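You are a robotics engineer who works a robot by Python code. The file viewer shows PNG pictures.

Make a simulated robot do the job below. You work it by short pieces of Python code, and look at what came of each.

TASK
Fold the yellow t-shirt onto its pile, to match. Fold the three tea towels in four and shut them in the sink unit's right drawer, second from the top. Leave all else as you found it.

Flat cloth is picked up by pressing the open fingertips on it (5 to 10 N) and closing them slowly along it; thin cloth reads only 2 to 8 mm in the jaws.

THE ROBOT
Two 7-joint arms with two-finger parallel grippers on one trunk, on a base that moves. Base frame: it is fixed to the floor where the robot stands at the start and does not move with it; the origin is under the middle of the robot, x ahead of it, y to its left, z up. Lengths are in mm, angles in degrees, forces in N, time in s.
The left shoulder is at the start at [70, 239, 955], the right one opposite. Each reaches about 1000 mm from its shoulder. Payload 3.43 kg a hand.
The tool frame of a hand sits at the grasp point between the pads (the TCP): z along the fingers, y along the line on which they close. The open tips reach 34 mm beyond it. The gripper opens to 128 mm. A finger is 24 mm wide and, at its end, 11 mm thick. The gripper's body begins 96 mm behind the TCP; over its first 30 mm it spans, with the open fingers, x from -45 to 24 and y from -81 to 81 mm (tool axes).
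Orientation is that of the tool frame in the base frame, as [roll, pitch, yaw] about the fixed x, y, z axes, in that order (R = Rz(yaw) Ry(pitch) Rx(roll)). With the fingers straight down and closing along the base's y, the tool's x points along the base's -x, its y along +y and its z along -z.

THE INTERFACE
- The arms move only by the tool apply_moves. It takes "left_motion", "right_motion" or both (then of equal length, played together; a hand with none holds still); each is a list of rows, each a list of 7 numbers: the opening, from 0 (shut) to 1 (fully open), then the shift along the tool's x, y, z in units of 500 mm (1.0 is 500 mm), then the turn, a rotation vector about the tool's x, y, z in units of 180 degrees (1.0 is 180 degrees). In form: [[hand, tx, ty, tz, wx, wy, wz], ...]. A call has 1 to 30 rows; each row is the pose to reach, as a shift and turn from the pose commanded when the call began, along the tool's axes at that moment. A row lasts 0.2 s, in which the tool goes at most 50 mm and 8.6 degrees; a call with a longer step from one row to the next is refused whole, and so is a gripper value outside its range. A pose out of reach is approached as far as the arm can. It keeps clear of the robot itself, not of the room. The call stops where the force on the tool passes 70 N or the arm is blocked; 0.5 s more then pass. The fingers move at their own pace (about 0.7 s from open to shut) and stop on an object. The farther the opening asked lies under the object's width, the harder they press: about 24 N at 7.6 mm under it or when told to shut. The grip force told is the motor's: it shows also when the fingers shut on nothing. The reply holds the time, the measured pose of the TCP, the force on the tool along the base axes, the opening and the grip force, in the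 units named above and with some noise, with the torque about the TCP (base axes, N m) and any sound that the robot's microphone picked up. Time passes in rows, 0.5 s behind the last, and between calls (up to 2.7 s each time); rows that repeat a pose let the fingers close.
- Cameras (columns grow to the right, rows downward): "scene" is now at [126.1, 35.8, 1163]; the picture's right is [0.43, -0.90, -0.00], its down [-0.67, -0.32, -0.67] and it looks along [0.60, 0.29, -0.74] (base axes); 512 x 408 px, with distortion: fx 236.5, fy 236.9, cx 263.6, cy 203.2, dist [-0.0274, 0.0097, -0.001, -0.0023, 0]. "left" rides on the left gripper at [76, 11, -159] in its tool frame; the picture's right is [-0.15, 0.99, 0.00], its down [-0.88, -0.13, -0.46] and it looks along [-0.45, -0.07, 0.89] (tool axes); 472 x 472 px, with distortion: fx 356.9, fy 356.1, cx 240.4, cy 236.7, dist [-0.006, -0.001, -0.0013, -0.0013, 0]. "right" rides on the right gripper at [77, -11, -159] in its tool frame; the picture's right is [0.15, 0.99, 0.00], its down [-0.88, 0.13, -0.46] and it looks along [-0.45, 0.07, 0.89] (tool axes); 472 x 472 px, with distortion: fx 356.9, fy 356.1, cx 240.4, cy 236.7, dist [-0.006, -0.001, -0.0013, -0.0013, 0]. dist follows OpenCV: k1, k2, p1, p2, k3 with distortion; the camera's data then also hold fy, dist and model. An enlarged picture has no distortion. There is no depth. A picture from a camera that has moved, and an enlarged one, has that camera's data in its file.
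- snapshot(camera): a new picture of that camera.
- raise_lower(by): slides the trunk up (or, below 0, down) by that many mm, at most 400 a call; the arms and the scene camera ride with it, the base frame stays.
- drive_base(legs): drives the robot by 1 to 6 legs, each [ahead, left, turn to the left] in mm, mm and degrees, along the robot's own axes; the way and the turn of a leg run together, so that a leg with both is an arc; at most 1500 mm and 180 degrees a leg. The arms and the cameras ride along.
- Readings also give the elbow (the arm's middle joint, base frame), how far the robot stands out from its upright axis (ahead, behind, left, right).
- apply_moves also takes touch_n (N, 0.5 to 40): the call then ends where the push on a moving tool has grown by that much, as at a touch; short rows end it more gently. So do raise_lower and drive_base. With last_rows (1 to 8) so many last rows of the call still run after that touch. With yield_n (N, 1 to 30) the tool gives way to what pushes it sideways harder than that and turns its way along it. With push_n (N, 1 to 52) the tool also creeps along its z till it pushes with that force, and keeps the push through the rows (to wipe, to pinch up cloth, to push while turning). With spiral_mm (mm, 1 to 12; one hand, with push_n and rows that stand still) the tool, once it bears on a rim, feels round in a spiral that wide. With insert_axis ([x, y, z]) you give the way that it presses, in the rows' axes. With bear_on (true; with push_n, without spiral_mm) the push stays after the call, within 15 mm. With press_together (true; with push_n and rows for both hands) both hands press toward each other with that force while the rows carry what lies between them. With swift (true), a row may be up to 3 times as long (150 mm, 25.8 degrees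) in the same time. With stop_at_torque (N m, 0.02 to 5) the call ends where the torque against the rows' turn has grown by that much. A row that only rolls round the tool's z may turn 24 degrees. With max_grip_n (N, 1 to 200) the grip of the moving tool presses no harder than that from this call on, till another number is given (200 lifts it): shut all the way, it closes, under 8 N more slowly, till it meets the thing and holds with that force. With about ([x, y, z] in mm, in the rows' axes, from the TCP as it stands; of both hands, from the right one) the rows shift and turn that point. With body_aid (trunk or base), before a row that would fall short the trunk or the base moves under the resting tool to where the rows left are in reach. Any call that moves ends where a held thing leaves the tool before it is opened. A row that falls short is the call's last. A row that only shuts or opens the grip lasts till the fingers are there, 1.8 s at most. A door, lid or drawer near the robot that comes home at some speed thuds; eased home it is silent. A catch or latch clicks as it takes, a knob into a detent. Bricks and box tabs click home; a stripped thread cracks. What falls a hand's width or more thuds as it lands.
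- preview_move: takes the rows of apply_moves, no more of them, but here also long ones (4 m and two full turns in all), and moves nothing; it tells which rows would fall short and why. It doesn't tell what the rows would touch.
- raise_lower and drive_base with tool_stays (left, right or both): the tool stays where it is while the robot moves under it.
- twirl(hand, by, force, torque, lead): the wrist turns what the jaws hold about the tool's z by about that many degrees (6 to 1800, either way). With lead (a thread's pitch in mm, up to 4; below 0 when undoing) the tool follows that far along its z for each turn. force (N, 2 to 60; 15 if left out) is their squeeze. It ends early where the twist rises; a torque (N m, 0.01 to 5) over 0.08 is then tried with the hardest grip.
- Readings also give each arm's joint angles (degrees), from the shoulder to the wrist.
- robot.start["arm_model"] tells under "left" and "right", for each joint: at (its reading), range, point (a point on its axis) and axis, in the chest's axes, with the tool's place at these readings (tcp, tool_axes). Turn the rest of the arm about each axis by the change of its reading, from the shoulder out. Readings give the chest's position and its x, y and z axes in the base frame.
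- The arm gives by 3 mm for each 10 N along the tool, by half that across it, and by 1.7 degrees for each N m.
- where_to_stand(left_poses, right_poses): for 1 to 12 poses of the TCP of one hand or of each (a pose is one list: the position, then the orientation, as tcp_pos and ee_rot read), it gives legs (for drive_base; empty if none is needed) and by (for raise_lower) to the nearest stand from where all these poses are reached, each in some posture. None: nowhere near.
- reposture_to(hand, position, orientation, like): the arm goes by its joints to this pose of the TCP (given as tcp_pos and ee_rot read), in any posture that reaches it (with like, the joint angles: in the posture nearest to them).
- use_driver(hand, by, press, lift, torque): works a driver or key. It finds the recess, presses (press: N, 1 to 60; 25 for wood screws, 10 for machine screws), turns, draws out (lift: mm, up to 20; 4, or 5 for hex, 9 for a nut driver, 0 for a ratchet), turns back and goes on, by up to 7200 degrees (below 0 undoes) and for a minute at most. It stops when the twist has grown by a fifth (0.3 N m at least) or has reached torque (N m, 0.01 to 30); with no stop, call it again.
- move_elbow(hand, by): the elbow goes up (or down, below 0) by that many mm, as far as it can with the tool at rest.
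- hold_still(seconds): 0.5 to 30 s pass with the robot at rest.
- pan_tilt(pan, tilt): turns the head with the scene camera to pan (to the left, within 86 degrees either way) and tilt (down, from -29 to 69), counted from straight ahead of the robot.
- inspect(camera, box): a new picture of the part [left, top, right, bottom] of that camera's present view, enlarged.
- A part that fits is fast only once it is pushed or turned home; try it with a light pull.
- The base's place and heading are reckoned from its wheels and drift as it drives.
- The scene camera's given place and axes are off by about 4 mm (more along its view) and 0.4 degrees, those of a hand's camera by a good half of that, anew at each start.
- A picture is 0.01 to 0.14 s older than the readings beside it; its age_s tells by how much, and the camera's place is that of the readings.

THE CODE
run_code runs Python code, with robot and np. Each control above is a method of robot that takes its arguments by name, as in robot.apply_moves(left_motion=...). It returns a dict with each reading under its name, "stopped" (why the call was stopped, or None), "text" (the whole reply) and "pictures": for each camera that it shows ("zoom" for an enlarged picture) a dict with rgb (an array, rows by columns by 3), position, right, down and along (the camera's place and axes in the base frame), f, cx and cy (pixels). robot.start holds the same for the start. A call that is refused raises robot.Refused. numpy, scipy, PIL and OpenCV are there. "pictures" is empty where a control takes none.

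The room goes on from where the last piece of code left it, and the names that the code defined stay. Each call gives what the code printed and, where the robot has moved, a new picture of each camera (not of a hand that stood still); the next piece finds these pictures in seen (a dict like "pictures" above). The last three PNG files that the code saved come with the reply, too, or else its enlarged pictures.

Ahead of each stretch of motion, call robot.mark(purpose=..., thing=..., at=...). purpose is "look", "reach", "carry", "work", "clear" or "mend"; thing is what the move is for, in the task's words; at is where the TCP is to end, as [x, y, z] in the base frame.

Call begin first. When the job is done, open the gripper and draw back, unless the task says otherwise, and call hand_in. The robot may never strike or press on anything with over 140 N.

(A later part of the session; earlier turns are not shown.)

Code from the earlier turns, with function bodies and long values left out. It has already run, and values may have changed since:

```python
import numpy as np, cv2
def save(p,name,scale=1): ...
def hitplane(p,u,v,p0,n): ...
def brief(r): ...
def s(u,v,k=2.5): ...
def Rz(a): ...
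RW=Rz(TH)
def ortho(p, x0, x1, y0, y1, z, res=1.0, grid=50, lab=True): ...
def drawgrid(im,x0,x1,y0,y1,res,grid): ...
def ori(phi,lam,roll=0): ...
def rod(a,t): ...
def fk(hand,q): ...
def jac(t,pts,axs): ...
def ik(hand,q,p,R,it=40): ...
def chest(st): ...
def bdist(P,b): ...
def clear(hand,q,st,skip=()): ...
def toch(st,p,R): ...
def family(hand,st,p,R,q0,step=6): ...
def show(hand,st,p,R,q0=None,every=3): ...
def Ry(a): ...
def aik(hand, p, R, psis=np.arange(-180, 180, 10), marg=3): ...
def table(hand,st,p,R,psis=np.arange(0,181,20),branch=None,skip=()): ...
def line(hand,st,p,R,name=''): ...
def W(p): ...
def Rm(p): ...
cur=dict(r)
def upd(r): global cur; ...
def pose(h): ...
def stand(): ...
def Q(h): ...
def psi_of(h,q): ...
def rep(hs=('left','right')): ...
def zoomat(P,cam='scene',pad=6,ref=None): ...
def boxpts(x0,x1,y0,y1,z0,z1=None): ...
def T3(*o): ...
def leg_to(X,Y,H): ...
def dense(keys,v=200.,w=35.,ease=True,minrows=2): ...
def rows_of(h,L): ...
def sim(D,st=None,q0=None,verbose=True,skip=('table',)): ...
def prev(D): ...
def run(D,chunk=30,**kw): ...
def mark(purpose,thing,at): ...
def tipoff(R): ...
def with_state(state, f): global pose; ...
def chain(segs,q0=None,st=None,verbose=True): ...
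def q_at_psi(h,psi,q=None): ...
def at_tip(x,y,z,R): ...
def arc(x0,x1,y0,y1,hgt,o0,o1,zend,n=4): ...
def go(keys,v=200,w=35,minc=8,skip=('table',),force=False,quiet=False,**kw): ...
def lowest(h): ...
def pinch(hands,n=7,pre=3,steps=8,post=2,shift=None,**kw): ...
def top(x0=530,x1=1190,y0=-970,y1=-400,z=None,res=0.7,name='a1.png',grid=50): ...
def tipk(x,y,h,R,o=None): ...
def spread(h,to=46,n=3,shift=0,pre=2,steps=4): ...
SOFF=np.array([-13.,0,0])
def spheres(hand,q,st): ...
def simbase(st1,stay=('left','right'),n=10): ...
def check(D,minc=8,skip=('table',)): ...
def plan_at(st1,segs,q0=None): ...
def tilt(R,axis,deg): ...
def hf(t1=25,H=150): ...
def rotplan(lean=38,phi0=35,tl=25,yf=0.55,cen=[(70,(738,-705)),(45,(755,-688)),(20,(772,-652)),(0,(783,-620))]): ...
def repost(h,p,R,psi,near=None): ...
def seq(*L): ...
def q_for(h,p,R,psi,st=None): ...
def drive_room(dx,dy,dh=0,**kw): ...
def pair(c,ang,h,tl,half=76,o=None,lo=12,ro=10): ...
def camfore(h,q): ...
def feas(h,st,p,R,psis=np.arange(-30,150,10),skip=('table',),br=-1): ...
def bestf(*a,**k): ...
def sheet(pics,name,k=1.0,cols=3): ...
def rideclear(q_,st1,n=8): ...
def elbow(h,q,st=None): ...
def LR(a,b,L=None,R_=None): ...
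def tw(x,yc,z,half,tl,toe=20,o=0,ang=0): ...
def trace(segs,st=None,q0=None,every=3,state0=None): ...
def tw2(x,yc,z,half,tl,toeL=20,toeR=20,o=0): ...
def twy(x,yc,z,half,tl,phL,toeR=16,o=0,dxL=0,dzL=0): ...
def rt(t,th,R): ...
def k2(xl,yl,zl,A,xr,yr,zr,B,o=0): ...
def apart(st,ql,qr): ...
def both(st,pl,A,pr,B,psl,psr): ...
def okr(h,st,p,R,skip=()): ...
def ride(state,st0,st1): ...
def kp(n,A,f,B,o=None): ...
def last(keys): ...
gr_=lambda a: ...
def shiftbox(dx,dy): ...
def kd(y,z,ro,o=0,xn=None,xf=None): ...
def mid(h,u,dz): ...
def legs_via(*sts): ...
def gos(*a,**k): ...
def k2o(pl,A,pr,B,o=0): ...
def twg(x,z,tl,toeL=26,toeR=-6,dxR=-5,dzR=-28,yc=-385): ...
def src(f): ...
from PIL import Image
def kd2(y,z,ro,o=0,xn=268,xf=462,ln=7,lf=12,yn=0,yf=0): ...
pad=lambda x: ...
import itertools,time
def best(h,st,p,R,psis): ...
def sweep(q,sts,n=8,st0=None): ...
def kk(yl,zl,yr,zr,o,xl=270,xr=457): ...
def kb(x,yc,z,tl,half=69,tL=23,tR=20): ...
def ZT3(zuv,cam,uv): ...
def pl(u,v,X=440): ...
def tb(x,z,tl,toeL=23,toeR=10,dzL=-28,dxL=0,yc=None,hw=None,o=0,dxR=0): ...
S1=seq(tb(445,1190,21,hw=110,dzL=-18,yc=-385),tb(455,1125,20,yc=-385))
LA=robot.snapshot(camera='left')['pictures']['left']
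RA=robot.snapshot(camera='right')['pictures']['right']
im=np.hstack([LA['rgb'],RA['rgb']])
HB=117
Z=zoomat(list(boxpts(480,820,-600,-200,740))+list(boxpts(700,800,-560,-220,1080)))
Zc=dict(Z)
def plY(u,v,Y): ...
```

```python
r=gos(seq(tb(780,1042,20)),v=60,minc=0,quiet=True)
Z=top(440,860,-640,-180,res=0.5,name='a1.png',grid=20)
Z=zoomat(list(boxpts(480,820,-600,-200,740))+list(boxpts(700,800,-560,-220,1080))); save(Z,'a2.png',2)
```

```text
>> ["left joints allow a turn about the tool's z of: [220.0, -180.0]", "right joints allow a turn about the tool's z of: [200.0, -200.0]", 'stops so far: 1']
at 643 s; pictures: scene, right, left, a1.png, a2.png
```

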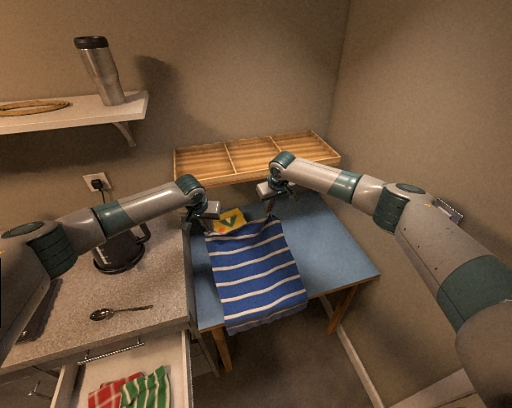

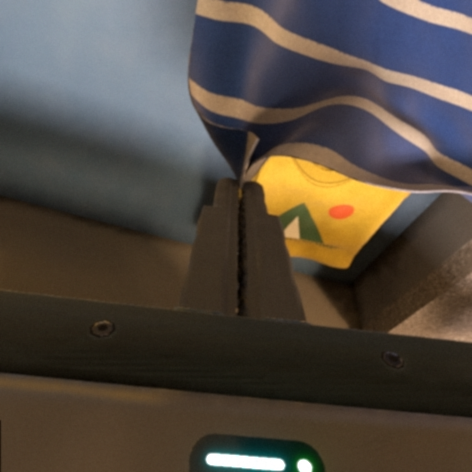

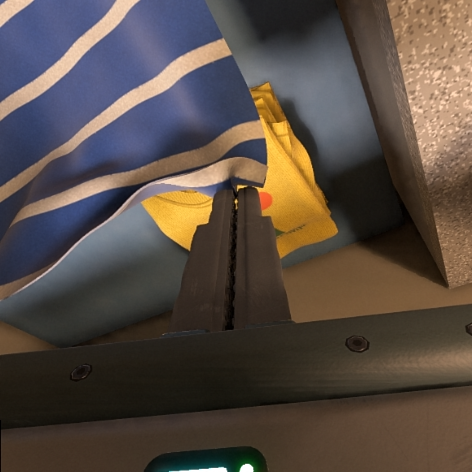

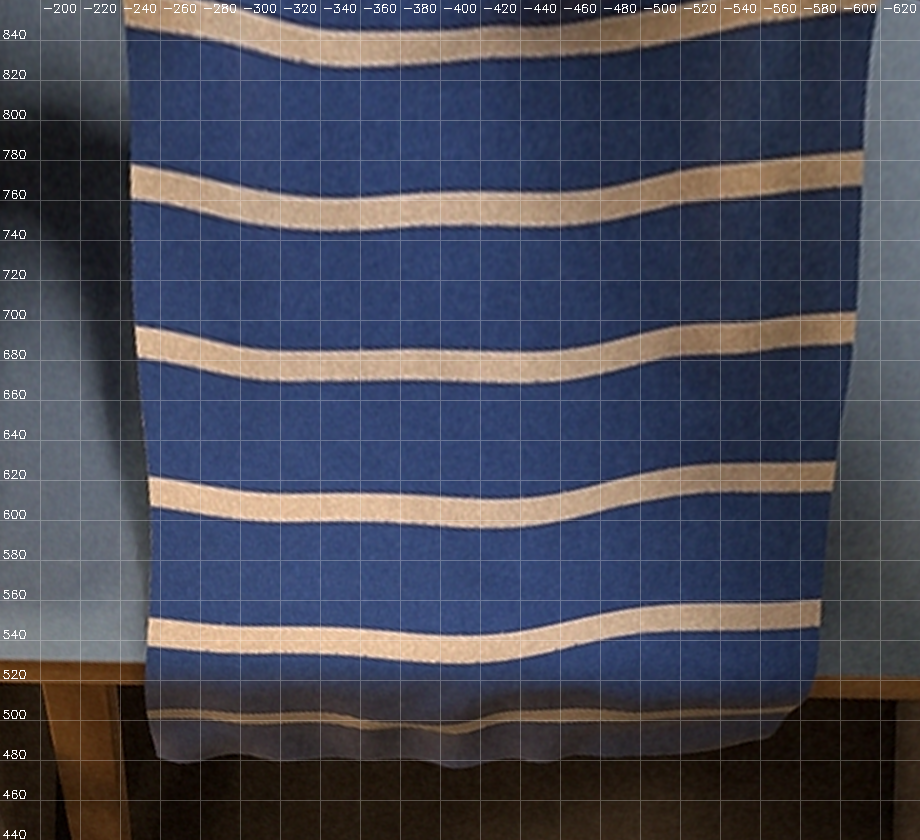

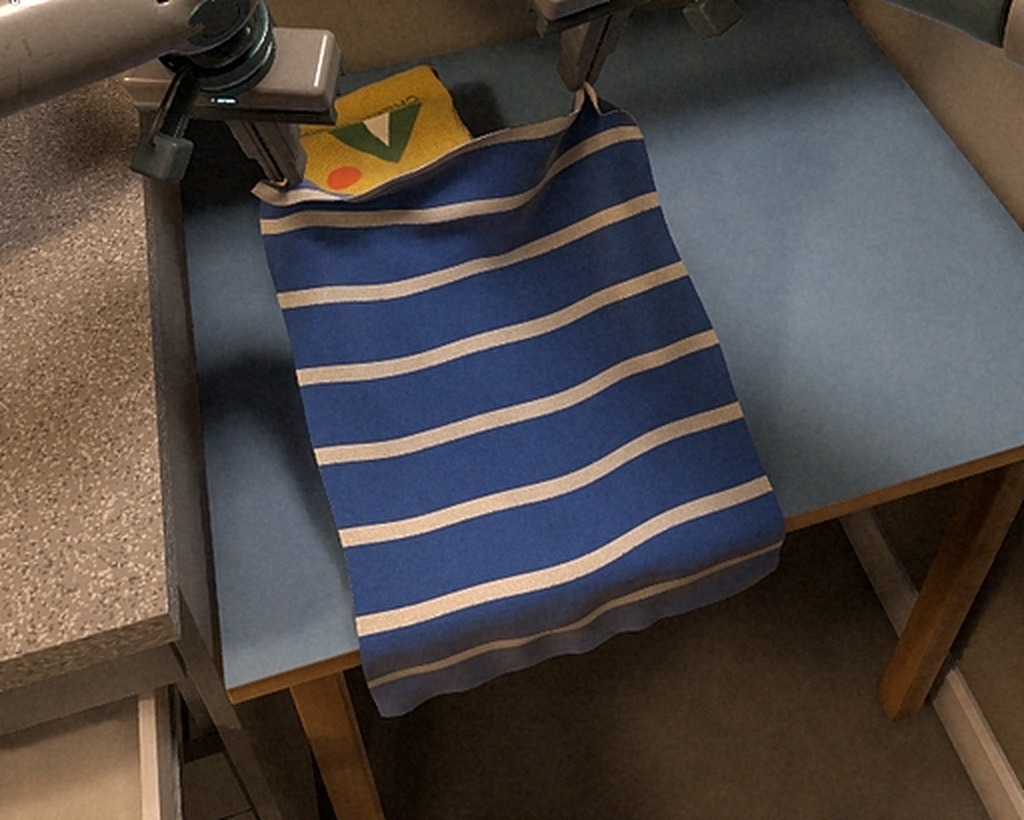

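```python
def chainsim(path,mu,L=490,N=24,damp=1.5,kb=0.0,r=2.0,x0=None,dt=1e-3,log=False):
    ds=L/N; E=np.array([527.,780.])
    t_=np.array([p[0] for p in path]); HX=np.array([p[1] for p in path]); HZ=np.array([p[2] for p in path])
    if x0 is None:
        H=np.array([HX[0],HZ[0]]); d=np.linalg.norm(H-E-[-3,3]); x=[]
        for i in range(N+1):
            s_=i*ds
            x.append(H+(E+[-3,3]-H)*s_/d if s_<d else E+[-3,3-(s_-d)])
        x=np.array(x)
    else: x=x0.copy()
    v=np.zeros_like(x); out=[]
    for k in range(int(t_[-1]/dt)):
        t=k*dt; xp=x.copy(); v[:,1]-=9810*dt; v*=1-damp*dt; x=x+v*dt
        x[0]=[np.interp(t,t_,HX),np.interp(t,t_,HZ)]
        lamn=np.zeros(N+1)
        for it in range(12):
            for par in (0,1):
                i=np.arange(par,N,2); d=x[i+1]-x[i]; l=np.linalg.norm(d,axis=1); c=((l-ds)/l)[:,None]*d
                w0=np.where(i==0,0,0.5)[:,None]; x[i]+=c*w0; x[i+1]-=c*(1-w0)
            # rounded table corner, radius 14
            q=np.stack([np.maximum(x[:,0],E[0]+14),np.minimum(x[:,1],E[1]-14)],1); dd=x-q; dn=np.linalg.norm(dd,axis=1)+1e-9
            pen=np.maximum(14+r-dn,0); n=dd/dn[:,None]; x+=n*pen[:,None]
            tg=np.stack([n[:,1],-n[:,0]],1); sl=((x-xp)*tg).sum(1); x-=tg*(np.sign(sl)*np.minimum(abs(sl),mu*pen))[:,None]
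        v=(x-xp)/dt
        if k%250==0: out.append((round(t,2),x[-1].round().tolist()))
    return x,out
t0=time.time()
for mu in (0.3,0.5,0.8):
    x,o=chainsim([(0,720,1072),(0.5,720,1072),(1.2,758,1044),(1.8,758,1044),(2.2,780,1042),(2.8,780,1042)],mu)
    print(mu,x[-1].round(),x[[3,6,9,12,15,18]].round().tolist(),time.time()-t0)
    x2,o=chainsim([(0,780,1042),(3,785,1142),(3.5,785,1142)],mu,x0=x); print('   ',o)
```

```text
0.3 [525. 666.] [[754.0, 986.0], [725.0, 933.0], [690.0, 882.0], [648.0, 838.0], [598.0, 803.0], [540.0, 782.0]] 8.200385093688965
    [(0.0, [525.0, 666.0]), (0.25, [525.0, 668.0]), (0.5, [525.0, 677.0]), (0.75, [525.0, 691.0]), (1.0, [525.0, 692.0]), (1.25, [525.0, 702.0]), (1.5, [525.0, 720.0]), (1.75, [525.0, 730.0]), (2.0, [525.0, 736.0]), (2.25, [525.0, 755.0]), (2.5, [544.0, 782.0]), (2.75, [589.0, 782.0]), (3.0, [602.0, 782.0]), (3.25, [603.0, 782.0])]
0.5 [525. 664.] [[753.0, 987.0], [723.0, 934.0], [687.0, 884.0], [645.0, 839.0], [595.0, 804.0], [538.0, 782.0]] 24.96847128868103
    [(0.0, [525.0, 664.0]), (0.25, [525.0, 665.0]), (0.5, [525.0, 671.0]), (0.75, [525.0, 686.0]), (1.0, [525.0, 687.0]), (1.25, [525.0, 694.0]), (1.5, [525.0, 710.0]), (1.75, [525.0, 712.0]), (2.0, [525.0, 719.0]), (2.25, [525.0, 740.0]), (2.5, [525.0, 751.0]), (2.75, [525.0, 757.0]), (3.0, [535.0, 781.0]), (3.25, [582.0, 782.0])]
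0.8 [525. 663.] [[753.0, 987.0], [721.0, 934.0], [685.0, 885.0], [643.0, 841.0], [594.0, 805.0], [537.0, 781.0]] 41.40215849876404
    [(0.0, [525.0, 663.0]), (0.25, [525.0, 663.0]), (0.5, [525.0, 666.0]), (0.75, [525.0, 682.0]), (1.0, [525.0, 683.0]), (1.25, [525.0, 687.0]), (1.5, [525.0, 705.0]), (1.75, [525.0, 706.0]), (2.0, [525.0, 709.0]), (2.25, [525.0, 730.0]), (2.5, [525.0, 731.0]), (2.75, [525.0, 734.0]), (3.0, [525.0, 759.0]), (3.25, [525.0, 767.0])]
at 643 s; pictures: none, as the robot has not moved
```

```python
def chainB(paths,mus,x0,T,L=485,N=24,damp=1.5,r=2.0,dt=1.25e-3):
    ds=L/N; E=np.array([527.,780.]); B=len(paths); mus=np.array(mus)[:,None]
    ts=np.arange(int(T/dt))*dt
    H=np.array([[np.interp(ts,[p[0] for p in P],[p[j] for p in P]) for j in (1,2)] for P in paths])
    from scipy.ndimage import gaussian_filter1d as gf
    H=gf(H,0.08/dt,axis=2,mode='nearest')
    x=np.tile(x0,(B,1,1)); v=np.zeros_like(x); mx=np.zeros(B)
    I=[np.arange(p,N,2) for p in (0,1)]; W0=[np.where(i==0,0,0.5)[None,:,None] for i in I]
    for k in range(len(ts)):
        xp=x.copy(); v[...,1]-=9810*dt; v*=1-damp*dt; x=x+v*dt; x[:,0]=H[:,:,k]
        for it in range(10):
            for i,w0 in zip(I,W0):
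                d=x[:,i+1]-x[:,i]; l=np.sqrt((d*d).sum(2)); c=((l-ds)/l)[...,None]*d; x[:,i]+=c*w0; x[:,i+1]-=c*(1-w0)
            q=np.stack([np.maximum(x[...,0],E[0]+14),np.minimum(x[...,1],E[1]-14)],2); dd=x-q; dn=np.sqrt((dd*dd).sum(2))+1e-9
            pen=np.maximum(14+r-dn,0); n=dd/dn[...,None]; x+=n*pen[...,None]
            tg=np.stack([n[...,1],-n[...,0]],2); sl=((x-xp)*tg).sum(2); x-=tg*(np.sign(sl)*np.minimum(abs(sl),mus*pen))[...,None]
        v=(x-xp)/dt
    return x
x0,_=chainsim([(0,780,1042),(0.8,780,1042)],0.5,L=485)
sc=[]
for (X,Zs_) in ((790,(1100,1120,1140,1160)),(700,(1170,1185,1200,1215)),(640,(1205,1220,1235)),(600,(1225,1238,1250))):
    for Z_ in Zs_:
        for mu in (0.3,0.55,0.8): sc.append((X,Z_,mu))
paths=[]
for X,Z_,mu in sc:
    t1=max(0.6,np.hypot(X-780,Z_-1042)/180); t2=t1+max(0.6,np.hypot(X-785,Z_-1020)/200)
    paths.append([(0,780,1042),(0.1,780,1042),(0.1+t1,X,Z_),(0.1+t2,785,1020),(9,785,1020)])
t0=time.time(); xe=chainB(paths,[s_[2] for s_ in sc],x0,4.0); print(time.time()-t0)
for i in range(0,len(sc),3): print(sc[i][:2],[xe[i+j,-1].round().tolist() for j in range(3)])
```

```text
16.89505934715271
(790, 1100) [[525.0, 753.0], [525.0, 730.0], [525.0, 719.0]]
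(790, 1120) [[564.0, 782.0], [525.0, 767.0], [525.0, 744.0]]
(790, 1140) [[609.0, 782.0], [573.0, 782.0], [539.0, 782.0]]
(790, 1160) [[658.0, 782.0], [622.0, 782.0], [598.0, 782.0]]
(700, 1170) [[525.0, 736.0], [525.0, 731.0], [525.0, 726.0]]
(700, 1185) [[525.0, 763.0], [525.0, 746.0], [525.0, 736.0]]
(700, 1200) [[574.0, 782.0], [525.0, 761.0], [525.0, 748.0]]
(700, 1215) [[622.0, 782.0], [554.0, 782.0], [525.0, 768.0]]
(640, 1205) [[525.0, 716.0], [525.0, 725.0], [525.0, 727.0]]
(640, 1220) [[525.0, 741.0], [525.0, 746.0], [525.0, 745.0]]
(640, 1235) [[525.0, 768.0], [525.0, 767.0], [526.0, 770.0]]
(600, 1225) [[525.0, 710.0], [525.0, 723.0], [525.0, 735.0]]
(600, 1238) [[525.0, 728.0], [525.0, 753.0], [525.0, 756.0]]
(600, 1250) [[526.0, 770.0], [527.0, 775.0], [528.0, 775.0]]
at 643 s; pictures: none, as the robot has not moved
```

```python
code=src(chainB).replace("def chainB","def chainC").replace("        v=(x-xp)/dt\n    return x","        v=(x-xp)/dt\n        mx=np.maximum(mx,np.where(x[...,1]<840,x[...,0],0).max(1))\n    return x,mx")
exec(code)
sc=[]
for (X,Zs_) in ((840,(1060,1075,1090,1105)),(880,(1010,1025,1040,1055,1070)),(920,(960,980,1000,1020))):
    for Z_ in Zs_:
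        for mu in (0.3,0.55,0.8): sc.append((X,Z_,mu))
paths=[]
for X,Z_,mu in sc:
    t1=max(0.6,np.hypot(X-780,Z_-1042)/100); t2=t1+max(0.6,np.hypot(X-785,Z_-1015)/200)
    paths.append([(0,780,1042),(0.1,780,1042),(0.1+t1,X,Z_),(0.1+t2,785,1015),(9,785,1015)])
t0=time.time(); xe,mx=chainC(paths,[s_[2] for s_ in sc],x0,3.6); print(time.time()-t0)
for i in range(0,len(sc),3): print(sc[i][:2],[xe[i+j,-1].round().tolist() for j in range(3)],mx[i:i+3].round())
print('held')
paths=[[(0,780,1042),(0.1,780,1042),(0.1+max(0.6,np.hypot(X-780,Z_-1042)/100),X,Z_),(9,X,Z_)] for X,Z_,mu in sc]
xe,mx=chainC(paths,[s_[2] for s_ in sc],x0,3.6)
for i in range(0,len(sc),3): print(sc[i][:2],[xe[i+j,-1].round().tolist() for j in range(3)],mx[i:i+3].round())
```

```text
17.5257670879364
(840, 1060) [[562.0, 782.0], [525.0, 758.0], [525.0, 732.0]] [810. 779. 758.]
(840, 1075) [[592.0, 782.0], [543.0, 782.0], [525.0, 747.0]] [836. 802. 769.]
(840, 1090) [[618.0, 782.0], [574.0, 782.0], [525.0, 758.0]] [841. 817. 777.]
(840, 1105) [[639.0, 782.0], [597.0, 782.0], [527.0, 774.0]] [841. 819. 787.]
(880, 1010) [[543.0, 782.0], [525.0, 752.0], [525.0, 727.0]] [823. 784. 757.]
(880, 1025) [[571.0, 782.0], [526.0, 772.0], [525.0, 732.0]] [837. 795. 759.]
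(880, 1040) [[591.0, 782.0], [552.0, 782.0], [525.0, 747.0]] [850. 813. 772.]
(880, 1055) [[611.0, 782.0], [575.0, 782.0], [525.0, 763.0]] [852. 824. 781.]
(880, 1070) [[626.0, 782.0], [592.0, 782.0], [560.0, 782.0]] [857. 836. 817.]
(920, 960) [[530.0, 778.0], [525.0, 759.0], [525.0, 738.0]] [852. 821. 796.]
(920, 980) [[557.0, 782.0], [529.0, 776.0], [525.0, 764.0]] [859. 832. 806.]
(920, 1000) [[570.0, 782.0], [558.0, 782.0], [555.0, 782.0]] [856. 844. 841.]
(920, 1020) [[584.0, 782.0], [576.0, 782.0], [584.0, 782.0]] [858. 847. 860.]
held
(840, 1060) [[597.0, 782.0], [550.0, 782.0], [525.0, 753.0]] [824. 774. 714.]
(840, 1075) [[621.0, 782.0], [581.0, 782.0], [526.0, 773.0]] [830. 796. 729.]
(840, 1090) [[639.0, 782.0], [602.0, 782.0], [571.0, 782.0]] [834. 799. 770.]
(840, 1105) [[654.0, 782.0], [618.0, 782.0], [602.0, 782.0]] [832. 798. 784.]
(880, 1010) [[557.0, 782.0], [526.0, 770.0], [525.0, 745.0]] [836. 790. 747.]
(880, 1025) [[581.0, 782.0], [548.0, 782.0], [525.0, 767.0]] [841. 811. 767.]
(880, 1040) [[601.0, 782.0], [573.0, 782.0], [557.0, 782.0]] [844. 818. 802.]
(880, 1055) [[617.0, 782.0], [591.0, 782.0], [586.0, 782.0]] [851. 828. 813.]
(880, 1070) [[633.0, 782.0], [606.0, 782.0], [610.0, 782.0]] [849. 825. 828.]
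(920, 960) [[546.0, 782.0], [529.0, 776.0], [525.0, 760.0]] [872. 854. 822.]
(920, 980) [[568.0, 782.0], [552.0, 782.0], [543.0, 782.0]] [874. 858. 849.]
(920, 1000) [[579.0, 782.0], [574.0, 782.0], [574.0, 782.0]] [864. 859. 859.]
(920, 1020) [[597.0, 782.0], [588.0, 782.0], [596.0, 782.0]] [862. 853. 861.]
at 643 s; pictures: none, as the robot has not moved
```

```python
SEG=seq(tb(820,1036,28),tb(862,1024,36))
trace([SEG],every=2)
r=gos(SEG,v=70,w=20,minc=15,quiet=True); rep()
Z=top(440,860,-640,-180,res=0.5,name='a1.png',grid=20)
Z=zoomat(list(boxpts(480,880,-600,-200,740))+list(boxpts(700,880,-560,-220,1080))); save(Z,'a2.png',2)
```

```text
0  |l [ 783 -269 1049] q[ 71  22 -86  73  59 -66  44] psi83 cf30 66shelf/body |r [ 783 -505 1077] q[ 71  21 -80  64  64 -66  25] psi79 cf28 81shelf/body
2  |l [ 827 -268 1039] q[ 68  22 -85  70  51 -56  44] psi83 cf34 41shelf/body |r [ 826 -507 1067] q[ 69  19 -79  59  60 -55  23] psi78 cf33 57shelf/body
4  |l [ 851 -266 1029] q[ 67  21 -85  66  47 -50  45] psi83 cf36 27shelf/body |r [ 850 -507 1057] q[ 68  17 -78  54  58 -48  22] psi77 cf35 43shelf/body

  >> ["left joints allow a turn about the tool's z of: [250.0, -190.0]", "right joints allow a turn about the tool's z of: [200.0, -200.0]", 'stops so far: 1']
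t 645.6 stopped None stand [  11.2 -234.5  -10.2 1455.3]
 l p [ 851.4 -266.3 1029.4] z [0.54, -0.23, -0.81] y [0.39, 0.92, -0.0] F [-0.6 -0.1  0.1] w 1.7 g 20.8
    q [ 67.  21. -84.  67.  46. -50.  45.] psi 82 clear (28, 'shelf', 'body')
 r p [ 851.  -507.2 1056.6] z [0.58, 0.1, -0.81] y [-0.17, 0.98, -0.0] F [ 0.9 -1.8 -0.1] w 1.9 g 20.6
    q [ 69.  18. -79.  55.  57. -48.  22.] psi 78 clear (43, 'shelf', 'body')
at 646 s; pictures: scene, right, left, a1.png, a2.png
```

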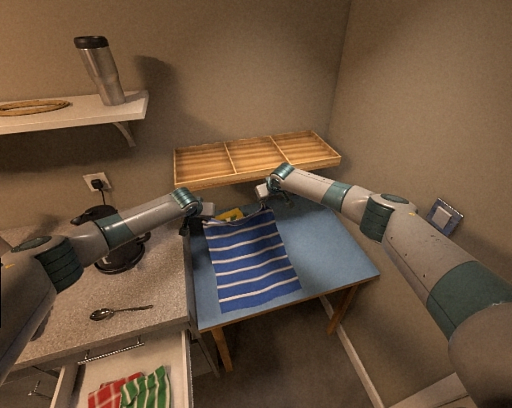

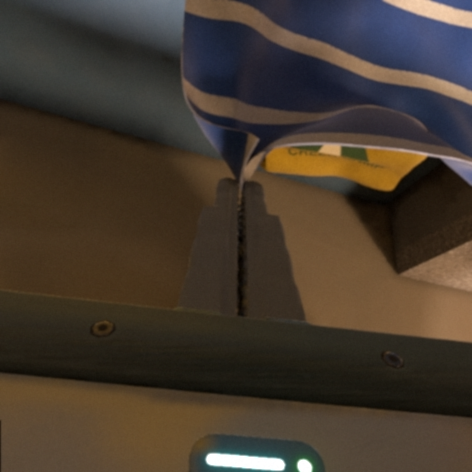

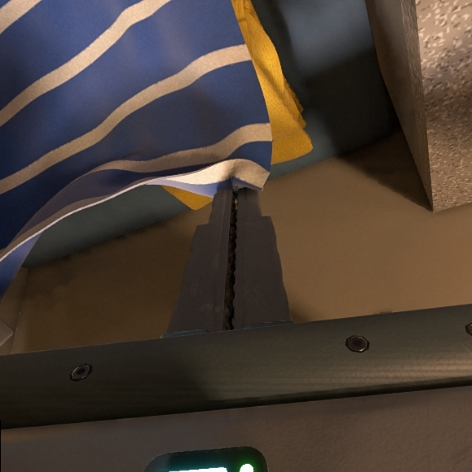

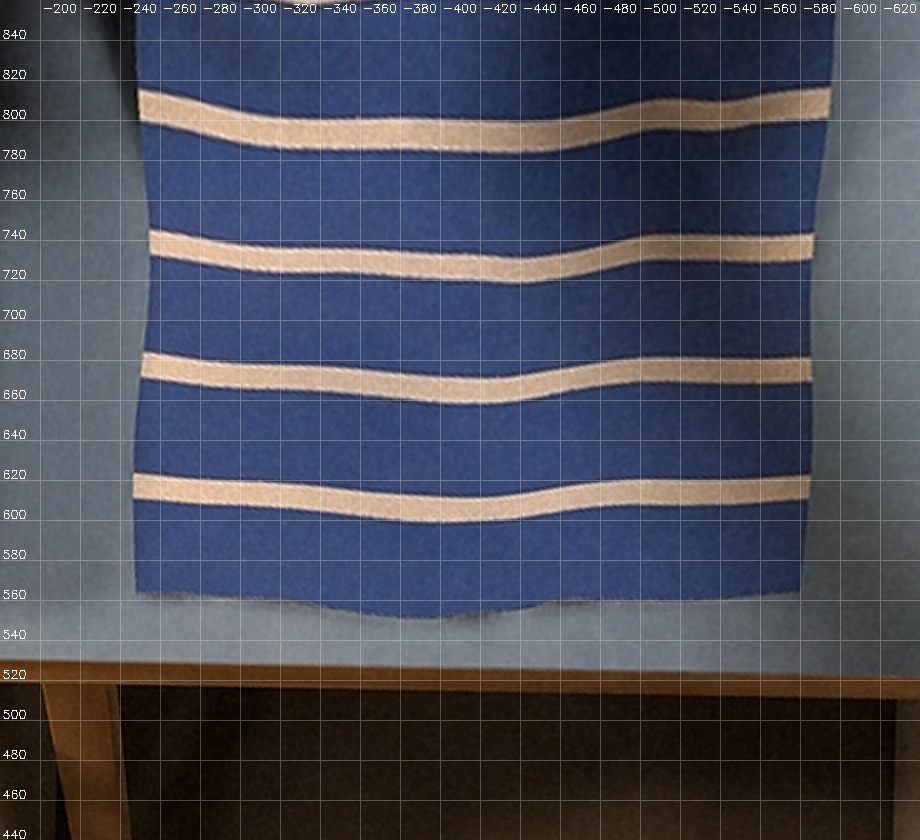

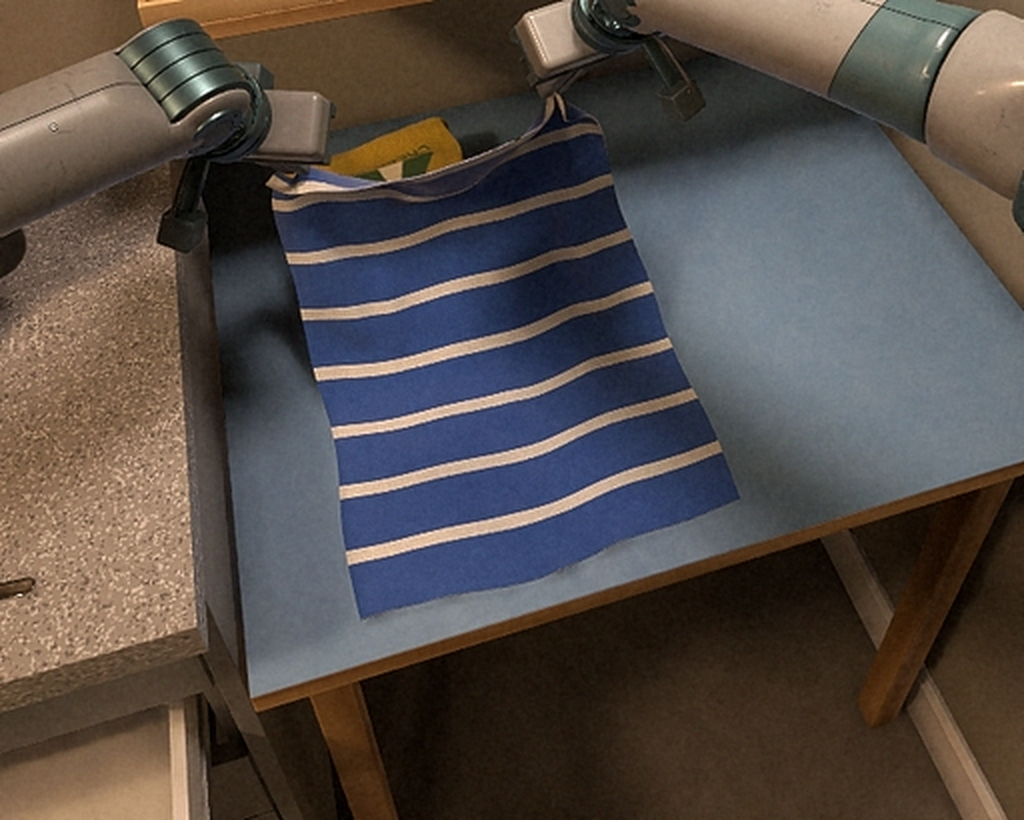

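```python
def fb(th,tl,yc,toeR=12,XFo=800,lr=230,ll=203,o=0):
    t=np.radians(th); f=1-0.12*np.sin(2*t)
    A=ori(-23,tl); B=ori(toeR,tl)
    return {'left':(at_tip(XFo-ll*f*np.sin(t),yc+HB,783+ll*f*np.cos(t),A),A,o),'right':(at_tip(XFo-lr*f*np.sin(t),yc-HB,783+lr*f*np.cos(t),B),B,o)}
SEG=seq(fb(0,27,-392),fb(25,21,-396),fb(50,17,-400,16),fb(77,14,-404,18))
trace([SEG],every=3)
mark('work','blue tea towel',(595,-404,865))
r=gos(SEG,v=130,w=25,minc=15,quiet=True); rep(); print([lowest(h).round() for h in ('left','right')])
Z=top(500,860,-640,-180,res=0.5,name='a1.png',grid=20)
LA=robot.snapshot(camera='left')['pictures']['left']; RA=robot.snapshot(camera='right')['pictures']['right']
im=np.hstack([LA['rgb'],RA['rgb']]); Image.fromarray(im).resize((1888,944),Image.LANCZOS).save('a3.png')
```

```text
0  |l [ 844 -267 1029] q[ 66  21 -84  67  47 -51  44] psi82 cf35 32shelf/body |r [ 843 -508 1056] q[ 68  18 -79  56  58 -49  22] psi78 cf35 47shelf/body
3  |l [ 752 -276 1005] q[ 66  22 -86  78  52 -64  49] psi82 cf32 101shelf/body |r [ 746 -512 1030] q[ 67  26 -82  72  60 -61  28] psi81 cf31 117shelf/body
6  |l [ 669 -282  941] q[ 60  22 -89  84  48 -67  57] psi81 cf33 135counter/body |r [ 652 -517  957] q[ 61  32 -85  84  57 -62  31] psi84 cf31 123wallR/elbow
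9  |l [ 617 -287  868] q[ 54  19 -92  81  45 -65  59] psi80 cf34 87counter/body |r [ 593 -520  874] q[ 54  33 -89  84  53 -57  31] psi86 cf33 122wallR/elbow
10  |l [ 614 -288  862] q[ 54  19 -92  81  45 -65  59] psi80 cf34 84counter/body |r [ 589 -521  867] q[ 54  33 -89  83  53 -57  31] psi87 cf33 123wallR/elbow

  >> ["left joints allow a turn about the tool's z of: [260.0, -160.0]", "right joints allow a turn about the tool's z of: [200.0, -230.0]", 'stops so far: 1']
t 649.5 stopped None stand [   9.6 -235.   -10.2 1455.2]
 l p [ 613.5 -287.2  861.7] z [0.23, -0.09, -0.97] y [0.39, 0.92, 0.0] F [-0.1 -0.2  0.9] w 1.7 g 20.5
    q [ 54.  19. -92.  82.  44. -65.  60.] psi 81 clear (87, 'counter', 'body')
 r p [ 587.9 -520.5  868.6] z [0.23, 0.08, -0.97] y [-0.31, 0.95, 0.01] F [ 1.1 -0.6 -0.5] w 1.9 g 19.6
    q [ 54.  33. -88.  84.  53. -57.  32.] psi 86 clear (120, 'wallR', 'elbow')
[array([ 612., -287.,  826.]), array([ 586., -521.,  833.])]
at 650 s; pictures: scene, right, left, a1.png, a3.png
```

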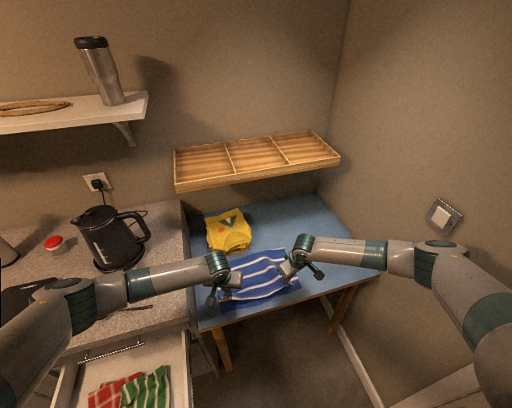

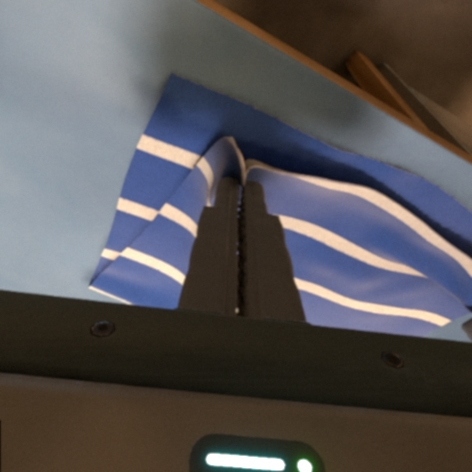

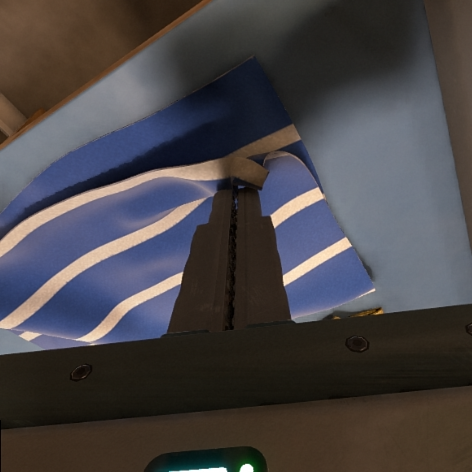

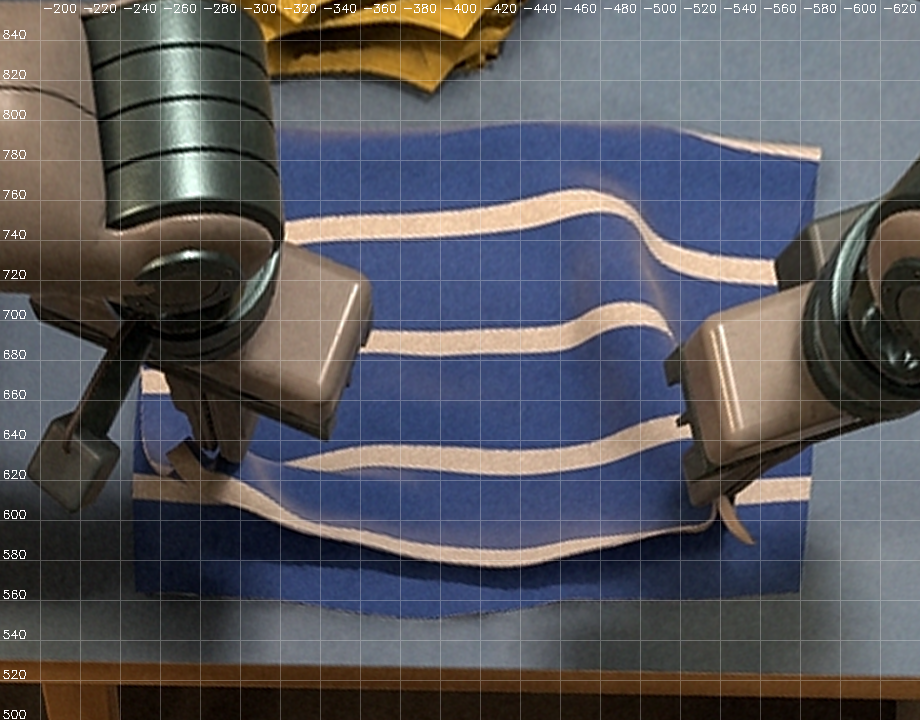

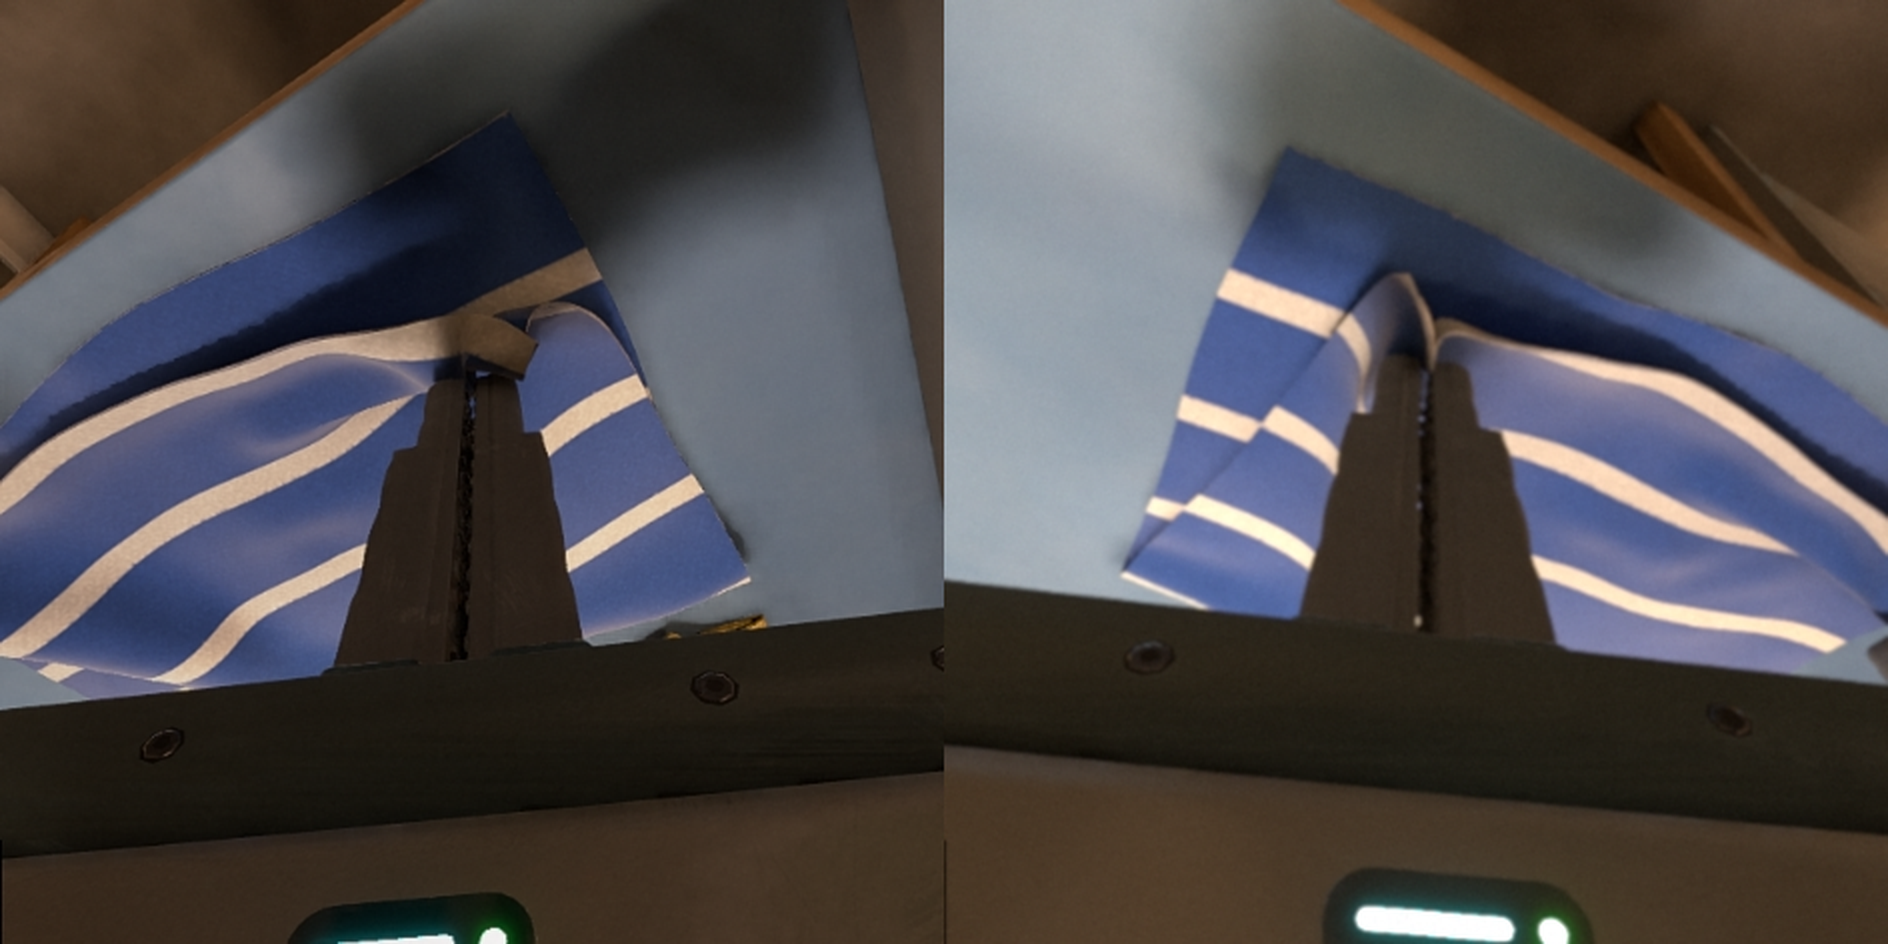

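```python
A=ori(-23,13); B=ori(18,13)
S=seq(k2o((600,-286,803),A,(580,-523,805),B,0),k2o((595,-285,787),A,(578,-525,787),B,0))
r=gos(S,v=70,quiet=True)
mark('clear','blue tea towel',(590,-405,900))
S=seq(k2o((594,-276,786),A,(578,-536,786),B,22),k2o((593,-268,787),A,(578,-546,787),B,42),k2o((592,-268,815),A,(580,-544,815),B,44),k2o((585,-335,885),ori(-15,9),(690,-522,890),ori(8,13),44))
r=gos(S,v=130)
Z=top(500,860,-640,-180,res=0.5,name='a1.png',grid=20)
LA=robot.snapshot(camera='left')['pictures']['left']; RA=robot.snapshot(camera='right')['pictures']['right']
im=np.hstack([LA['rgb'],RA['rgb']]); Image.fromarray(im).resize((1888,944),Image.LANCZOS).save('a3.png')
```

```text
>> ["left joints allow a turn about the tool's z of: [260.0, -160.0]", "right joints allow a turn about the tool's z of: [200.0, -230.0]", 'stops so far: 1']
left rows 11 err 0.1 clear (53, 'counter', 'body', 2) table (130, 1) psi 76..82 end 76 lim 37 q [ 58.  14. -90.  83.  51. -76.  69.]
right rows 11 err 0.1 clear (116, 'wallR', 'elbow', 4) table (130, 1) psi 82..88 end 82 lim 46 q [ 61.  23. -84.  66.  61. -62.  29.]
 arms apart (71, 10)
  >> ["left joints allow a turn about the tool's z of: [260.0, -150.0]", "right joints allow a turn about the tool's z of: [190.0, -200.0]", 'stops so far: 1']
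t 655.0 stopped None stand [  10.1 -235.1  -10.2 1454.7]
 l p [ 589.8 -336.2  920.2] z [0.15, -0.04, -0.99] y [0.26, 0.97, 0.0] F [-0.5  0.6  0.5] w 42.6 g 0.0
    q [ 58.  14. -89.  84.  50. -77.  70.] psi 76 clear (167, 'counter', 'body')
 r p [ 693.  -521.4  924.7] z [0.22, 0.03, -0.97] y [-0.14, 0.99, -0.0] F [ 1.9 -0.5 -0.8] w 42.8 g 0.1
    q [ 61.  24. -85.  67.  61. -62.  29.] psi 83 clear (160, 'switch', 'elbow')
at 655 s; pictures: scene, right, left, a1.png, a3.png
```

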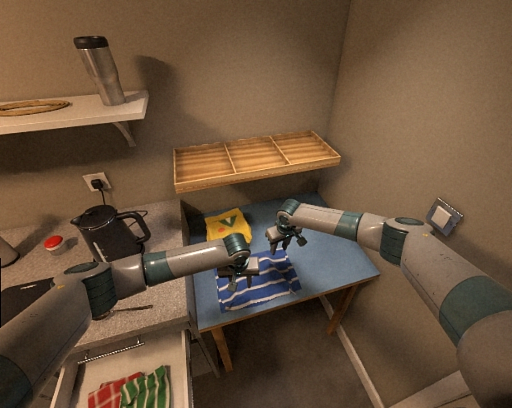

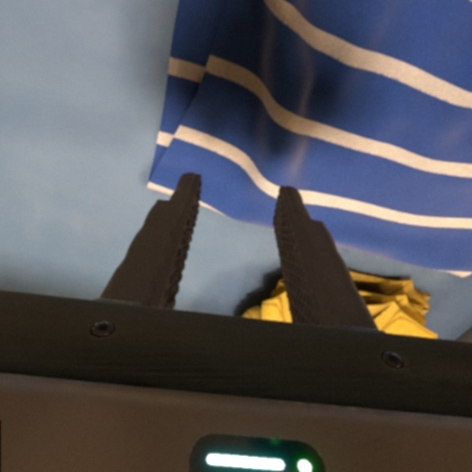

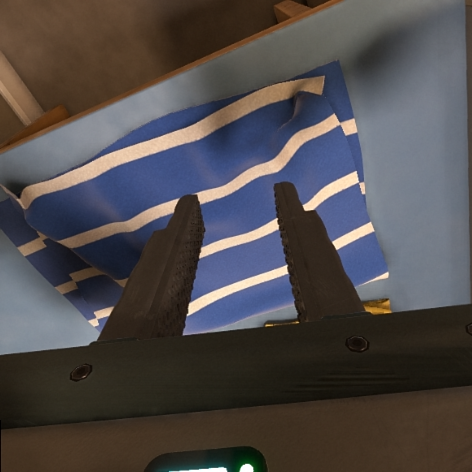

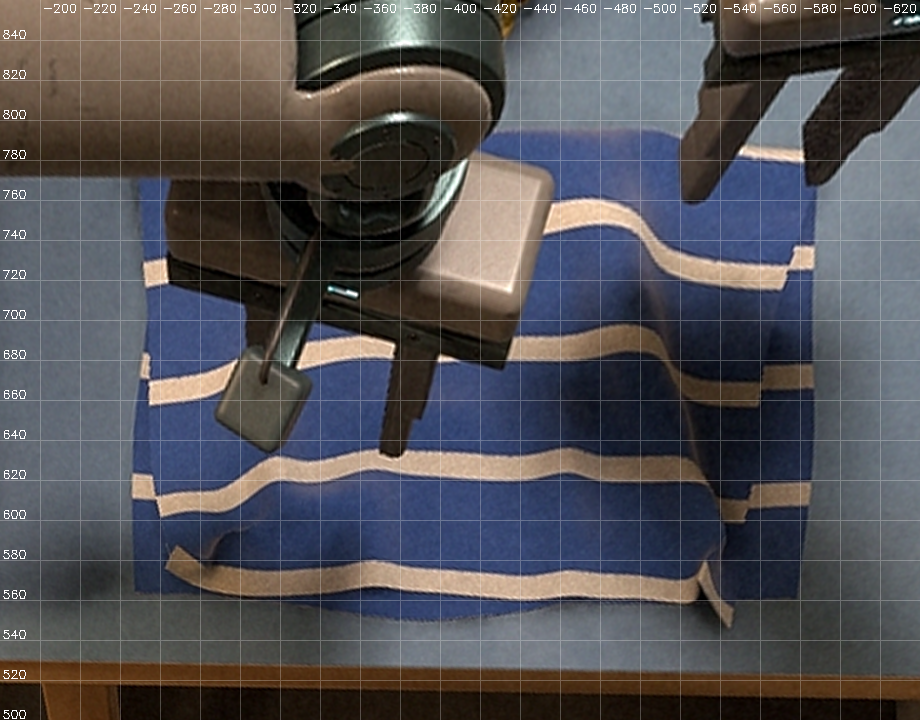

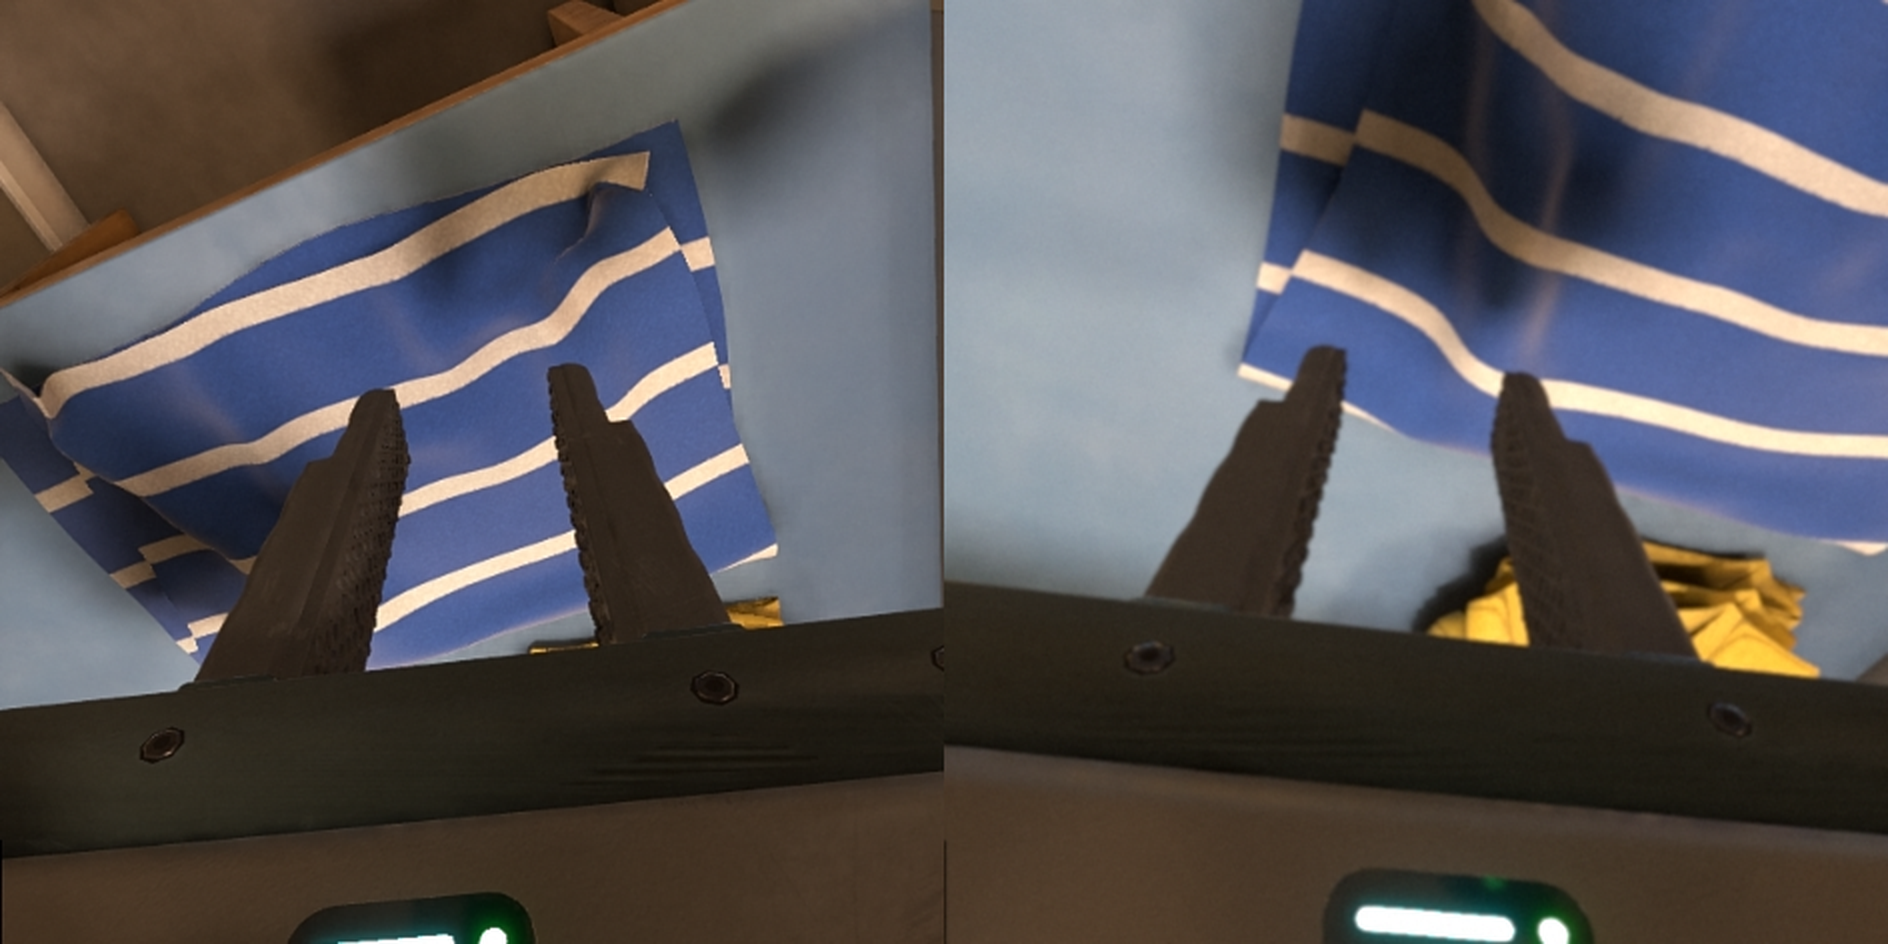

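```python
YM=-405
q_=simbase((102,-318,6.8,1455))
mark('reach','blue tea towel',(560,YM,845))
r=upd(robot.drive_base(legs=[leg_to(95,-318,6.5)],tool_stays='both')); rep()
An=ori(3,6); Bf=ori(0,4)
K0=kp((553,YM+14,848),ori(-3,7),(755,YM-22,850),ori(2,6),44)
K1=kp((551,YM,808),An,(760,YM,812),Bf,44)
r=gos(seq(K0,K1),v=150)
LA=robot.snapshot(camera='left')['pictures']['left']; RA=robot.snapshot(camera='right')['pictures']['right']
ZL=robot.inspect(camera='left',box=[130,100,350,260])['pictures']['zoom']
save(ortho(ZL,530,610,-465,-345,782,0.13,10),'a1.png'); save(ortho(RA,680,860,-520,-300,786,0.3,20),'a2.png')
save(ortho(LA,520,700,-600,-230,783,0.4,20),'a3.png')
```

```text
left psi 74 [ 55.   9. -95.  94.  47. -80.  69.] err 0.1 first (163, 'counter', 'body') min (163, 'counter', 'body') last (163, 'counter', 'body') elbow [ 486.   -1. 1211.]
right psi 89 [ 52.  47. -85. 102.  48. -67.  61.] err 0.0 first (144, 'switch', 'elbow') min (37, 'switch', 'elbow') last (37, 'switch', 'elbow') elbow [ 482. -807. 1264.]
t 658.3 stopped None stand [ 103.9 -317.1    7.1 1454.8]
 l p [ 591.  -331.5  919.7] z [0.15, -0.04, -0.99] y [0.25, 0.97, -0.0] F [-0.2 -0.2  0.5] w 42.6 g 0.2
    q [ 56.   9. -95.  95.  46. -81.  70.] psi 73 clear (163, 'counter', 'body')
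 r p [ 694.8 -516.   924.4] z [0.22, 0.03, -0.97] y [-0.14, 0.99, -0.01] F [ 2.2 -1.7 -0.7] w 42.8 g 0.1
    q [ 52.  47. -84. 103.  47. -68.  62.] psi 88 clear (38, 'switch', 'elbow')
left rows 9 err 0.1 clear (161, 'counter', 'body', 0) table (155, 8) psi 63..73 end 63 lim 20 q [ 46.  -3. -95.  78.  41. -79.  84.]
right rows 9 err 0.1 clear (44, 'switch', 'elbow', 0) table (160, 8) psi 80..88 end 80 lim 42 q [ 53.  22. -83.  65.  58. -67.  55.]
 arms apart (46, 4)
  >> ["left joints allow a turn about the tool's z of: [280.0, -110.0]", "right joints allow a turn about the tool's z of: [140.0, -230.0]", 'stops so far: 1']
t 660.7 stopped None stand [ 103.8 -317.     7.  1454.9]
 l p [ 557.3 -404.7  843.1] z [0.1, 0.01, -0.99] y [-0.05, 1.0, 0.0] F [-0.  -0.2  1.1] w 42.6 g 0.0
    q [ 46.  -3. -95.  78.  41. -80.  84.] psi 63 clear (159, 'table', 'body')
 r p [ 767.2 -405.   846.9] z [0.07, 0.0, -1.0] y [-0.0, 1.0, 0.0] F [ 1.2  0.  -0.3] w 42.8 g 0.1
    q [ 53.  23. -82.  67.  57. -68.  55.] psi 78 clear (67, 'shelf', 'wrist')
at 661 s; pictures: scene, right, left, a1.png, a2.png, a3.png
```

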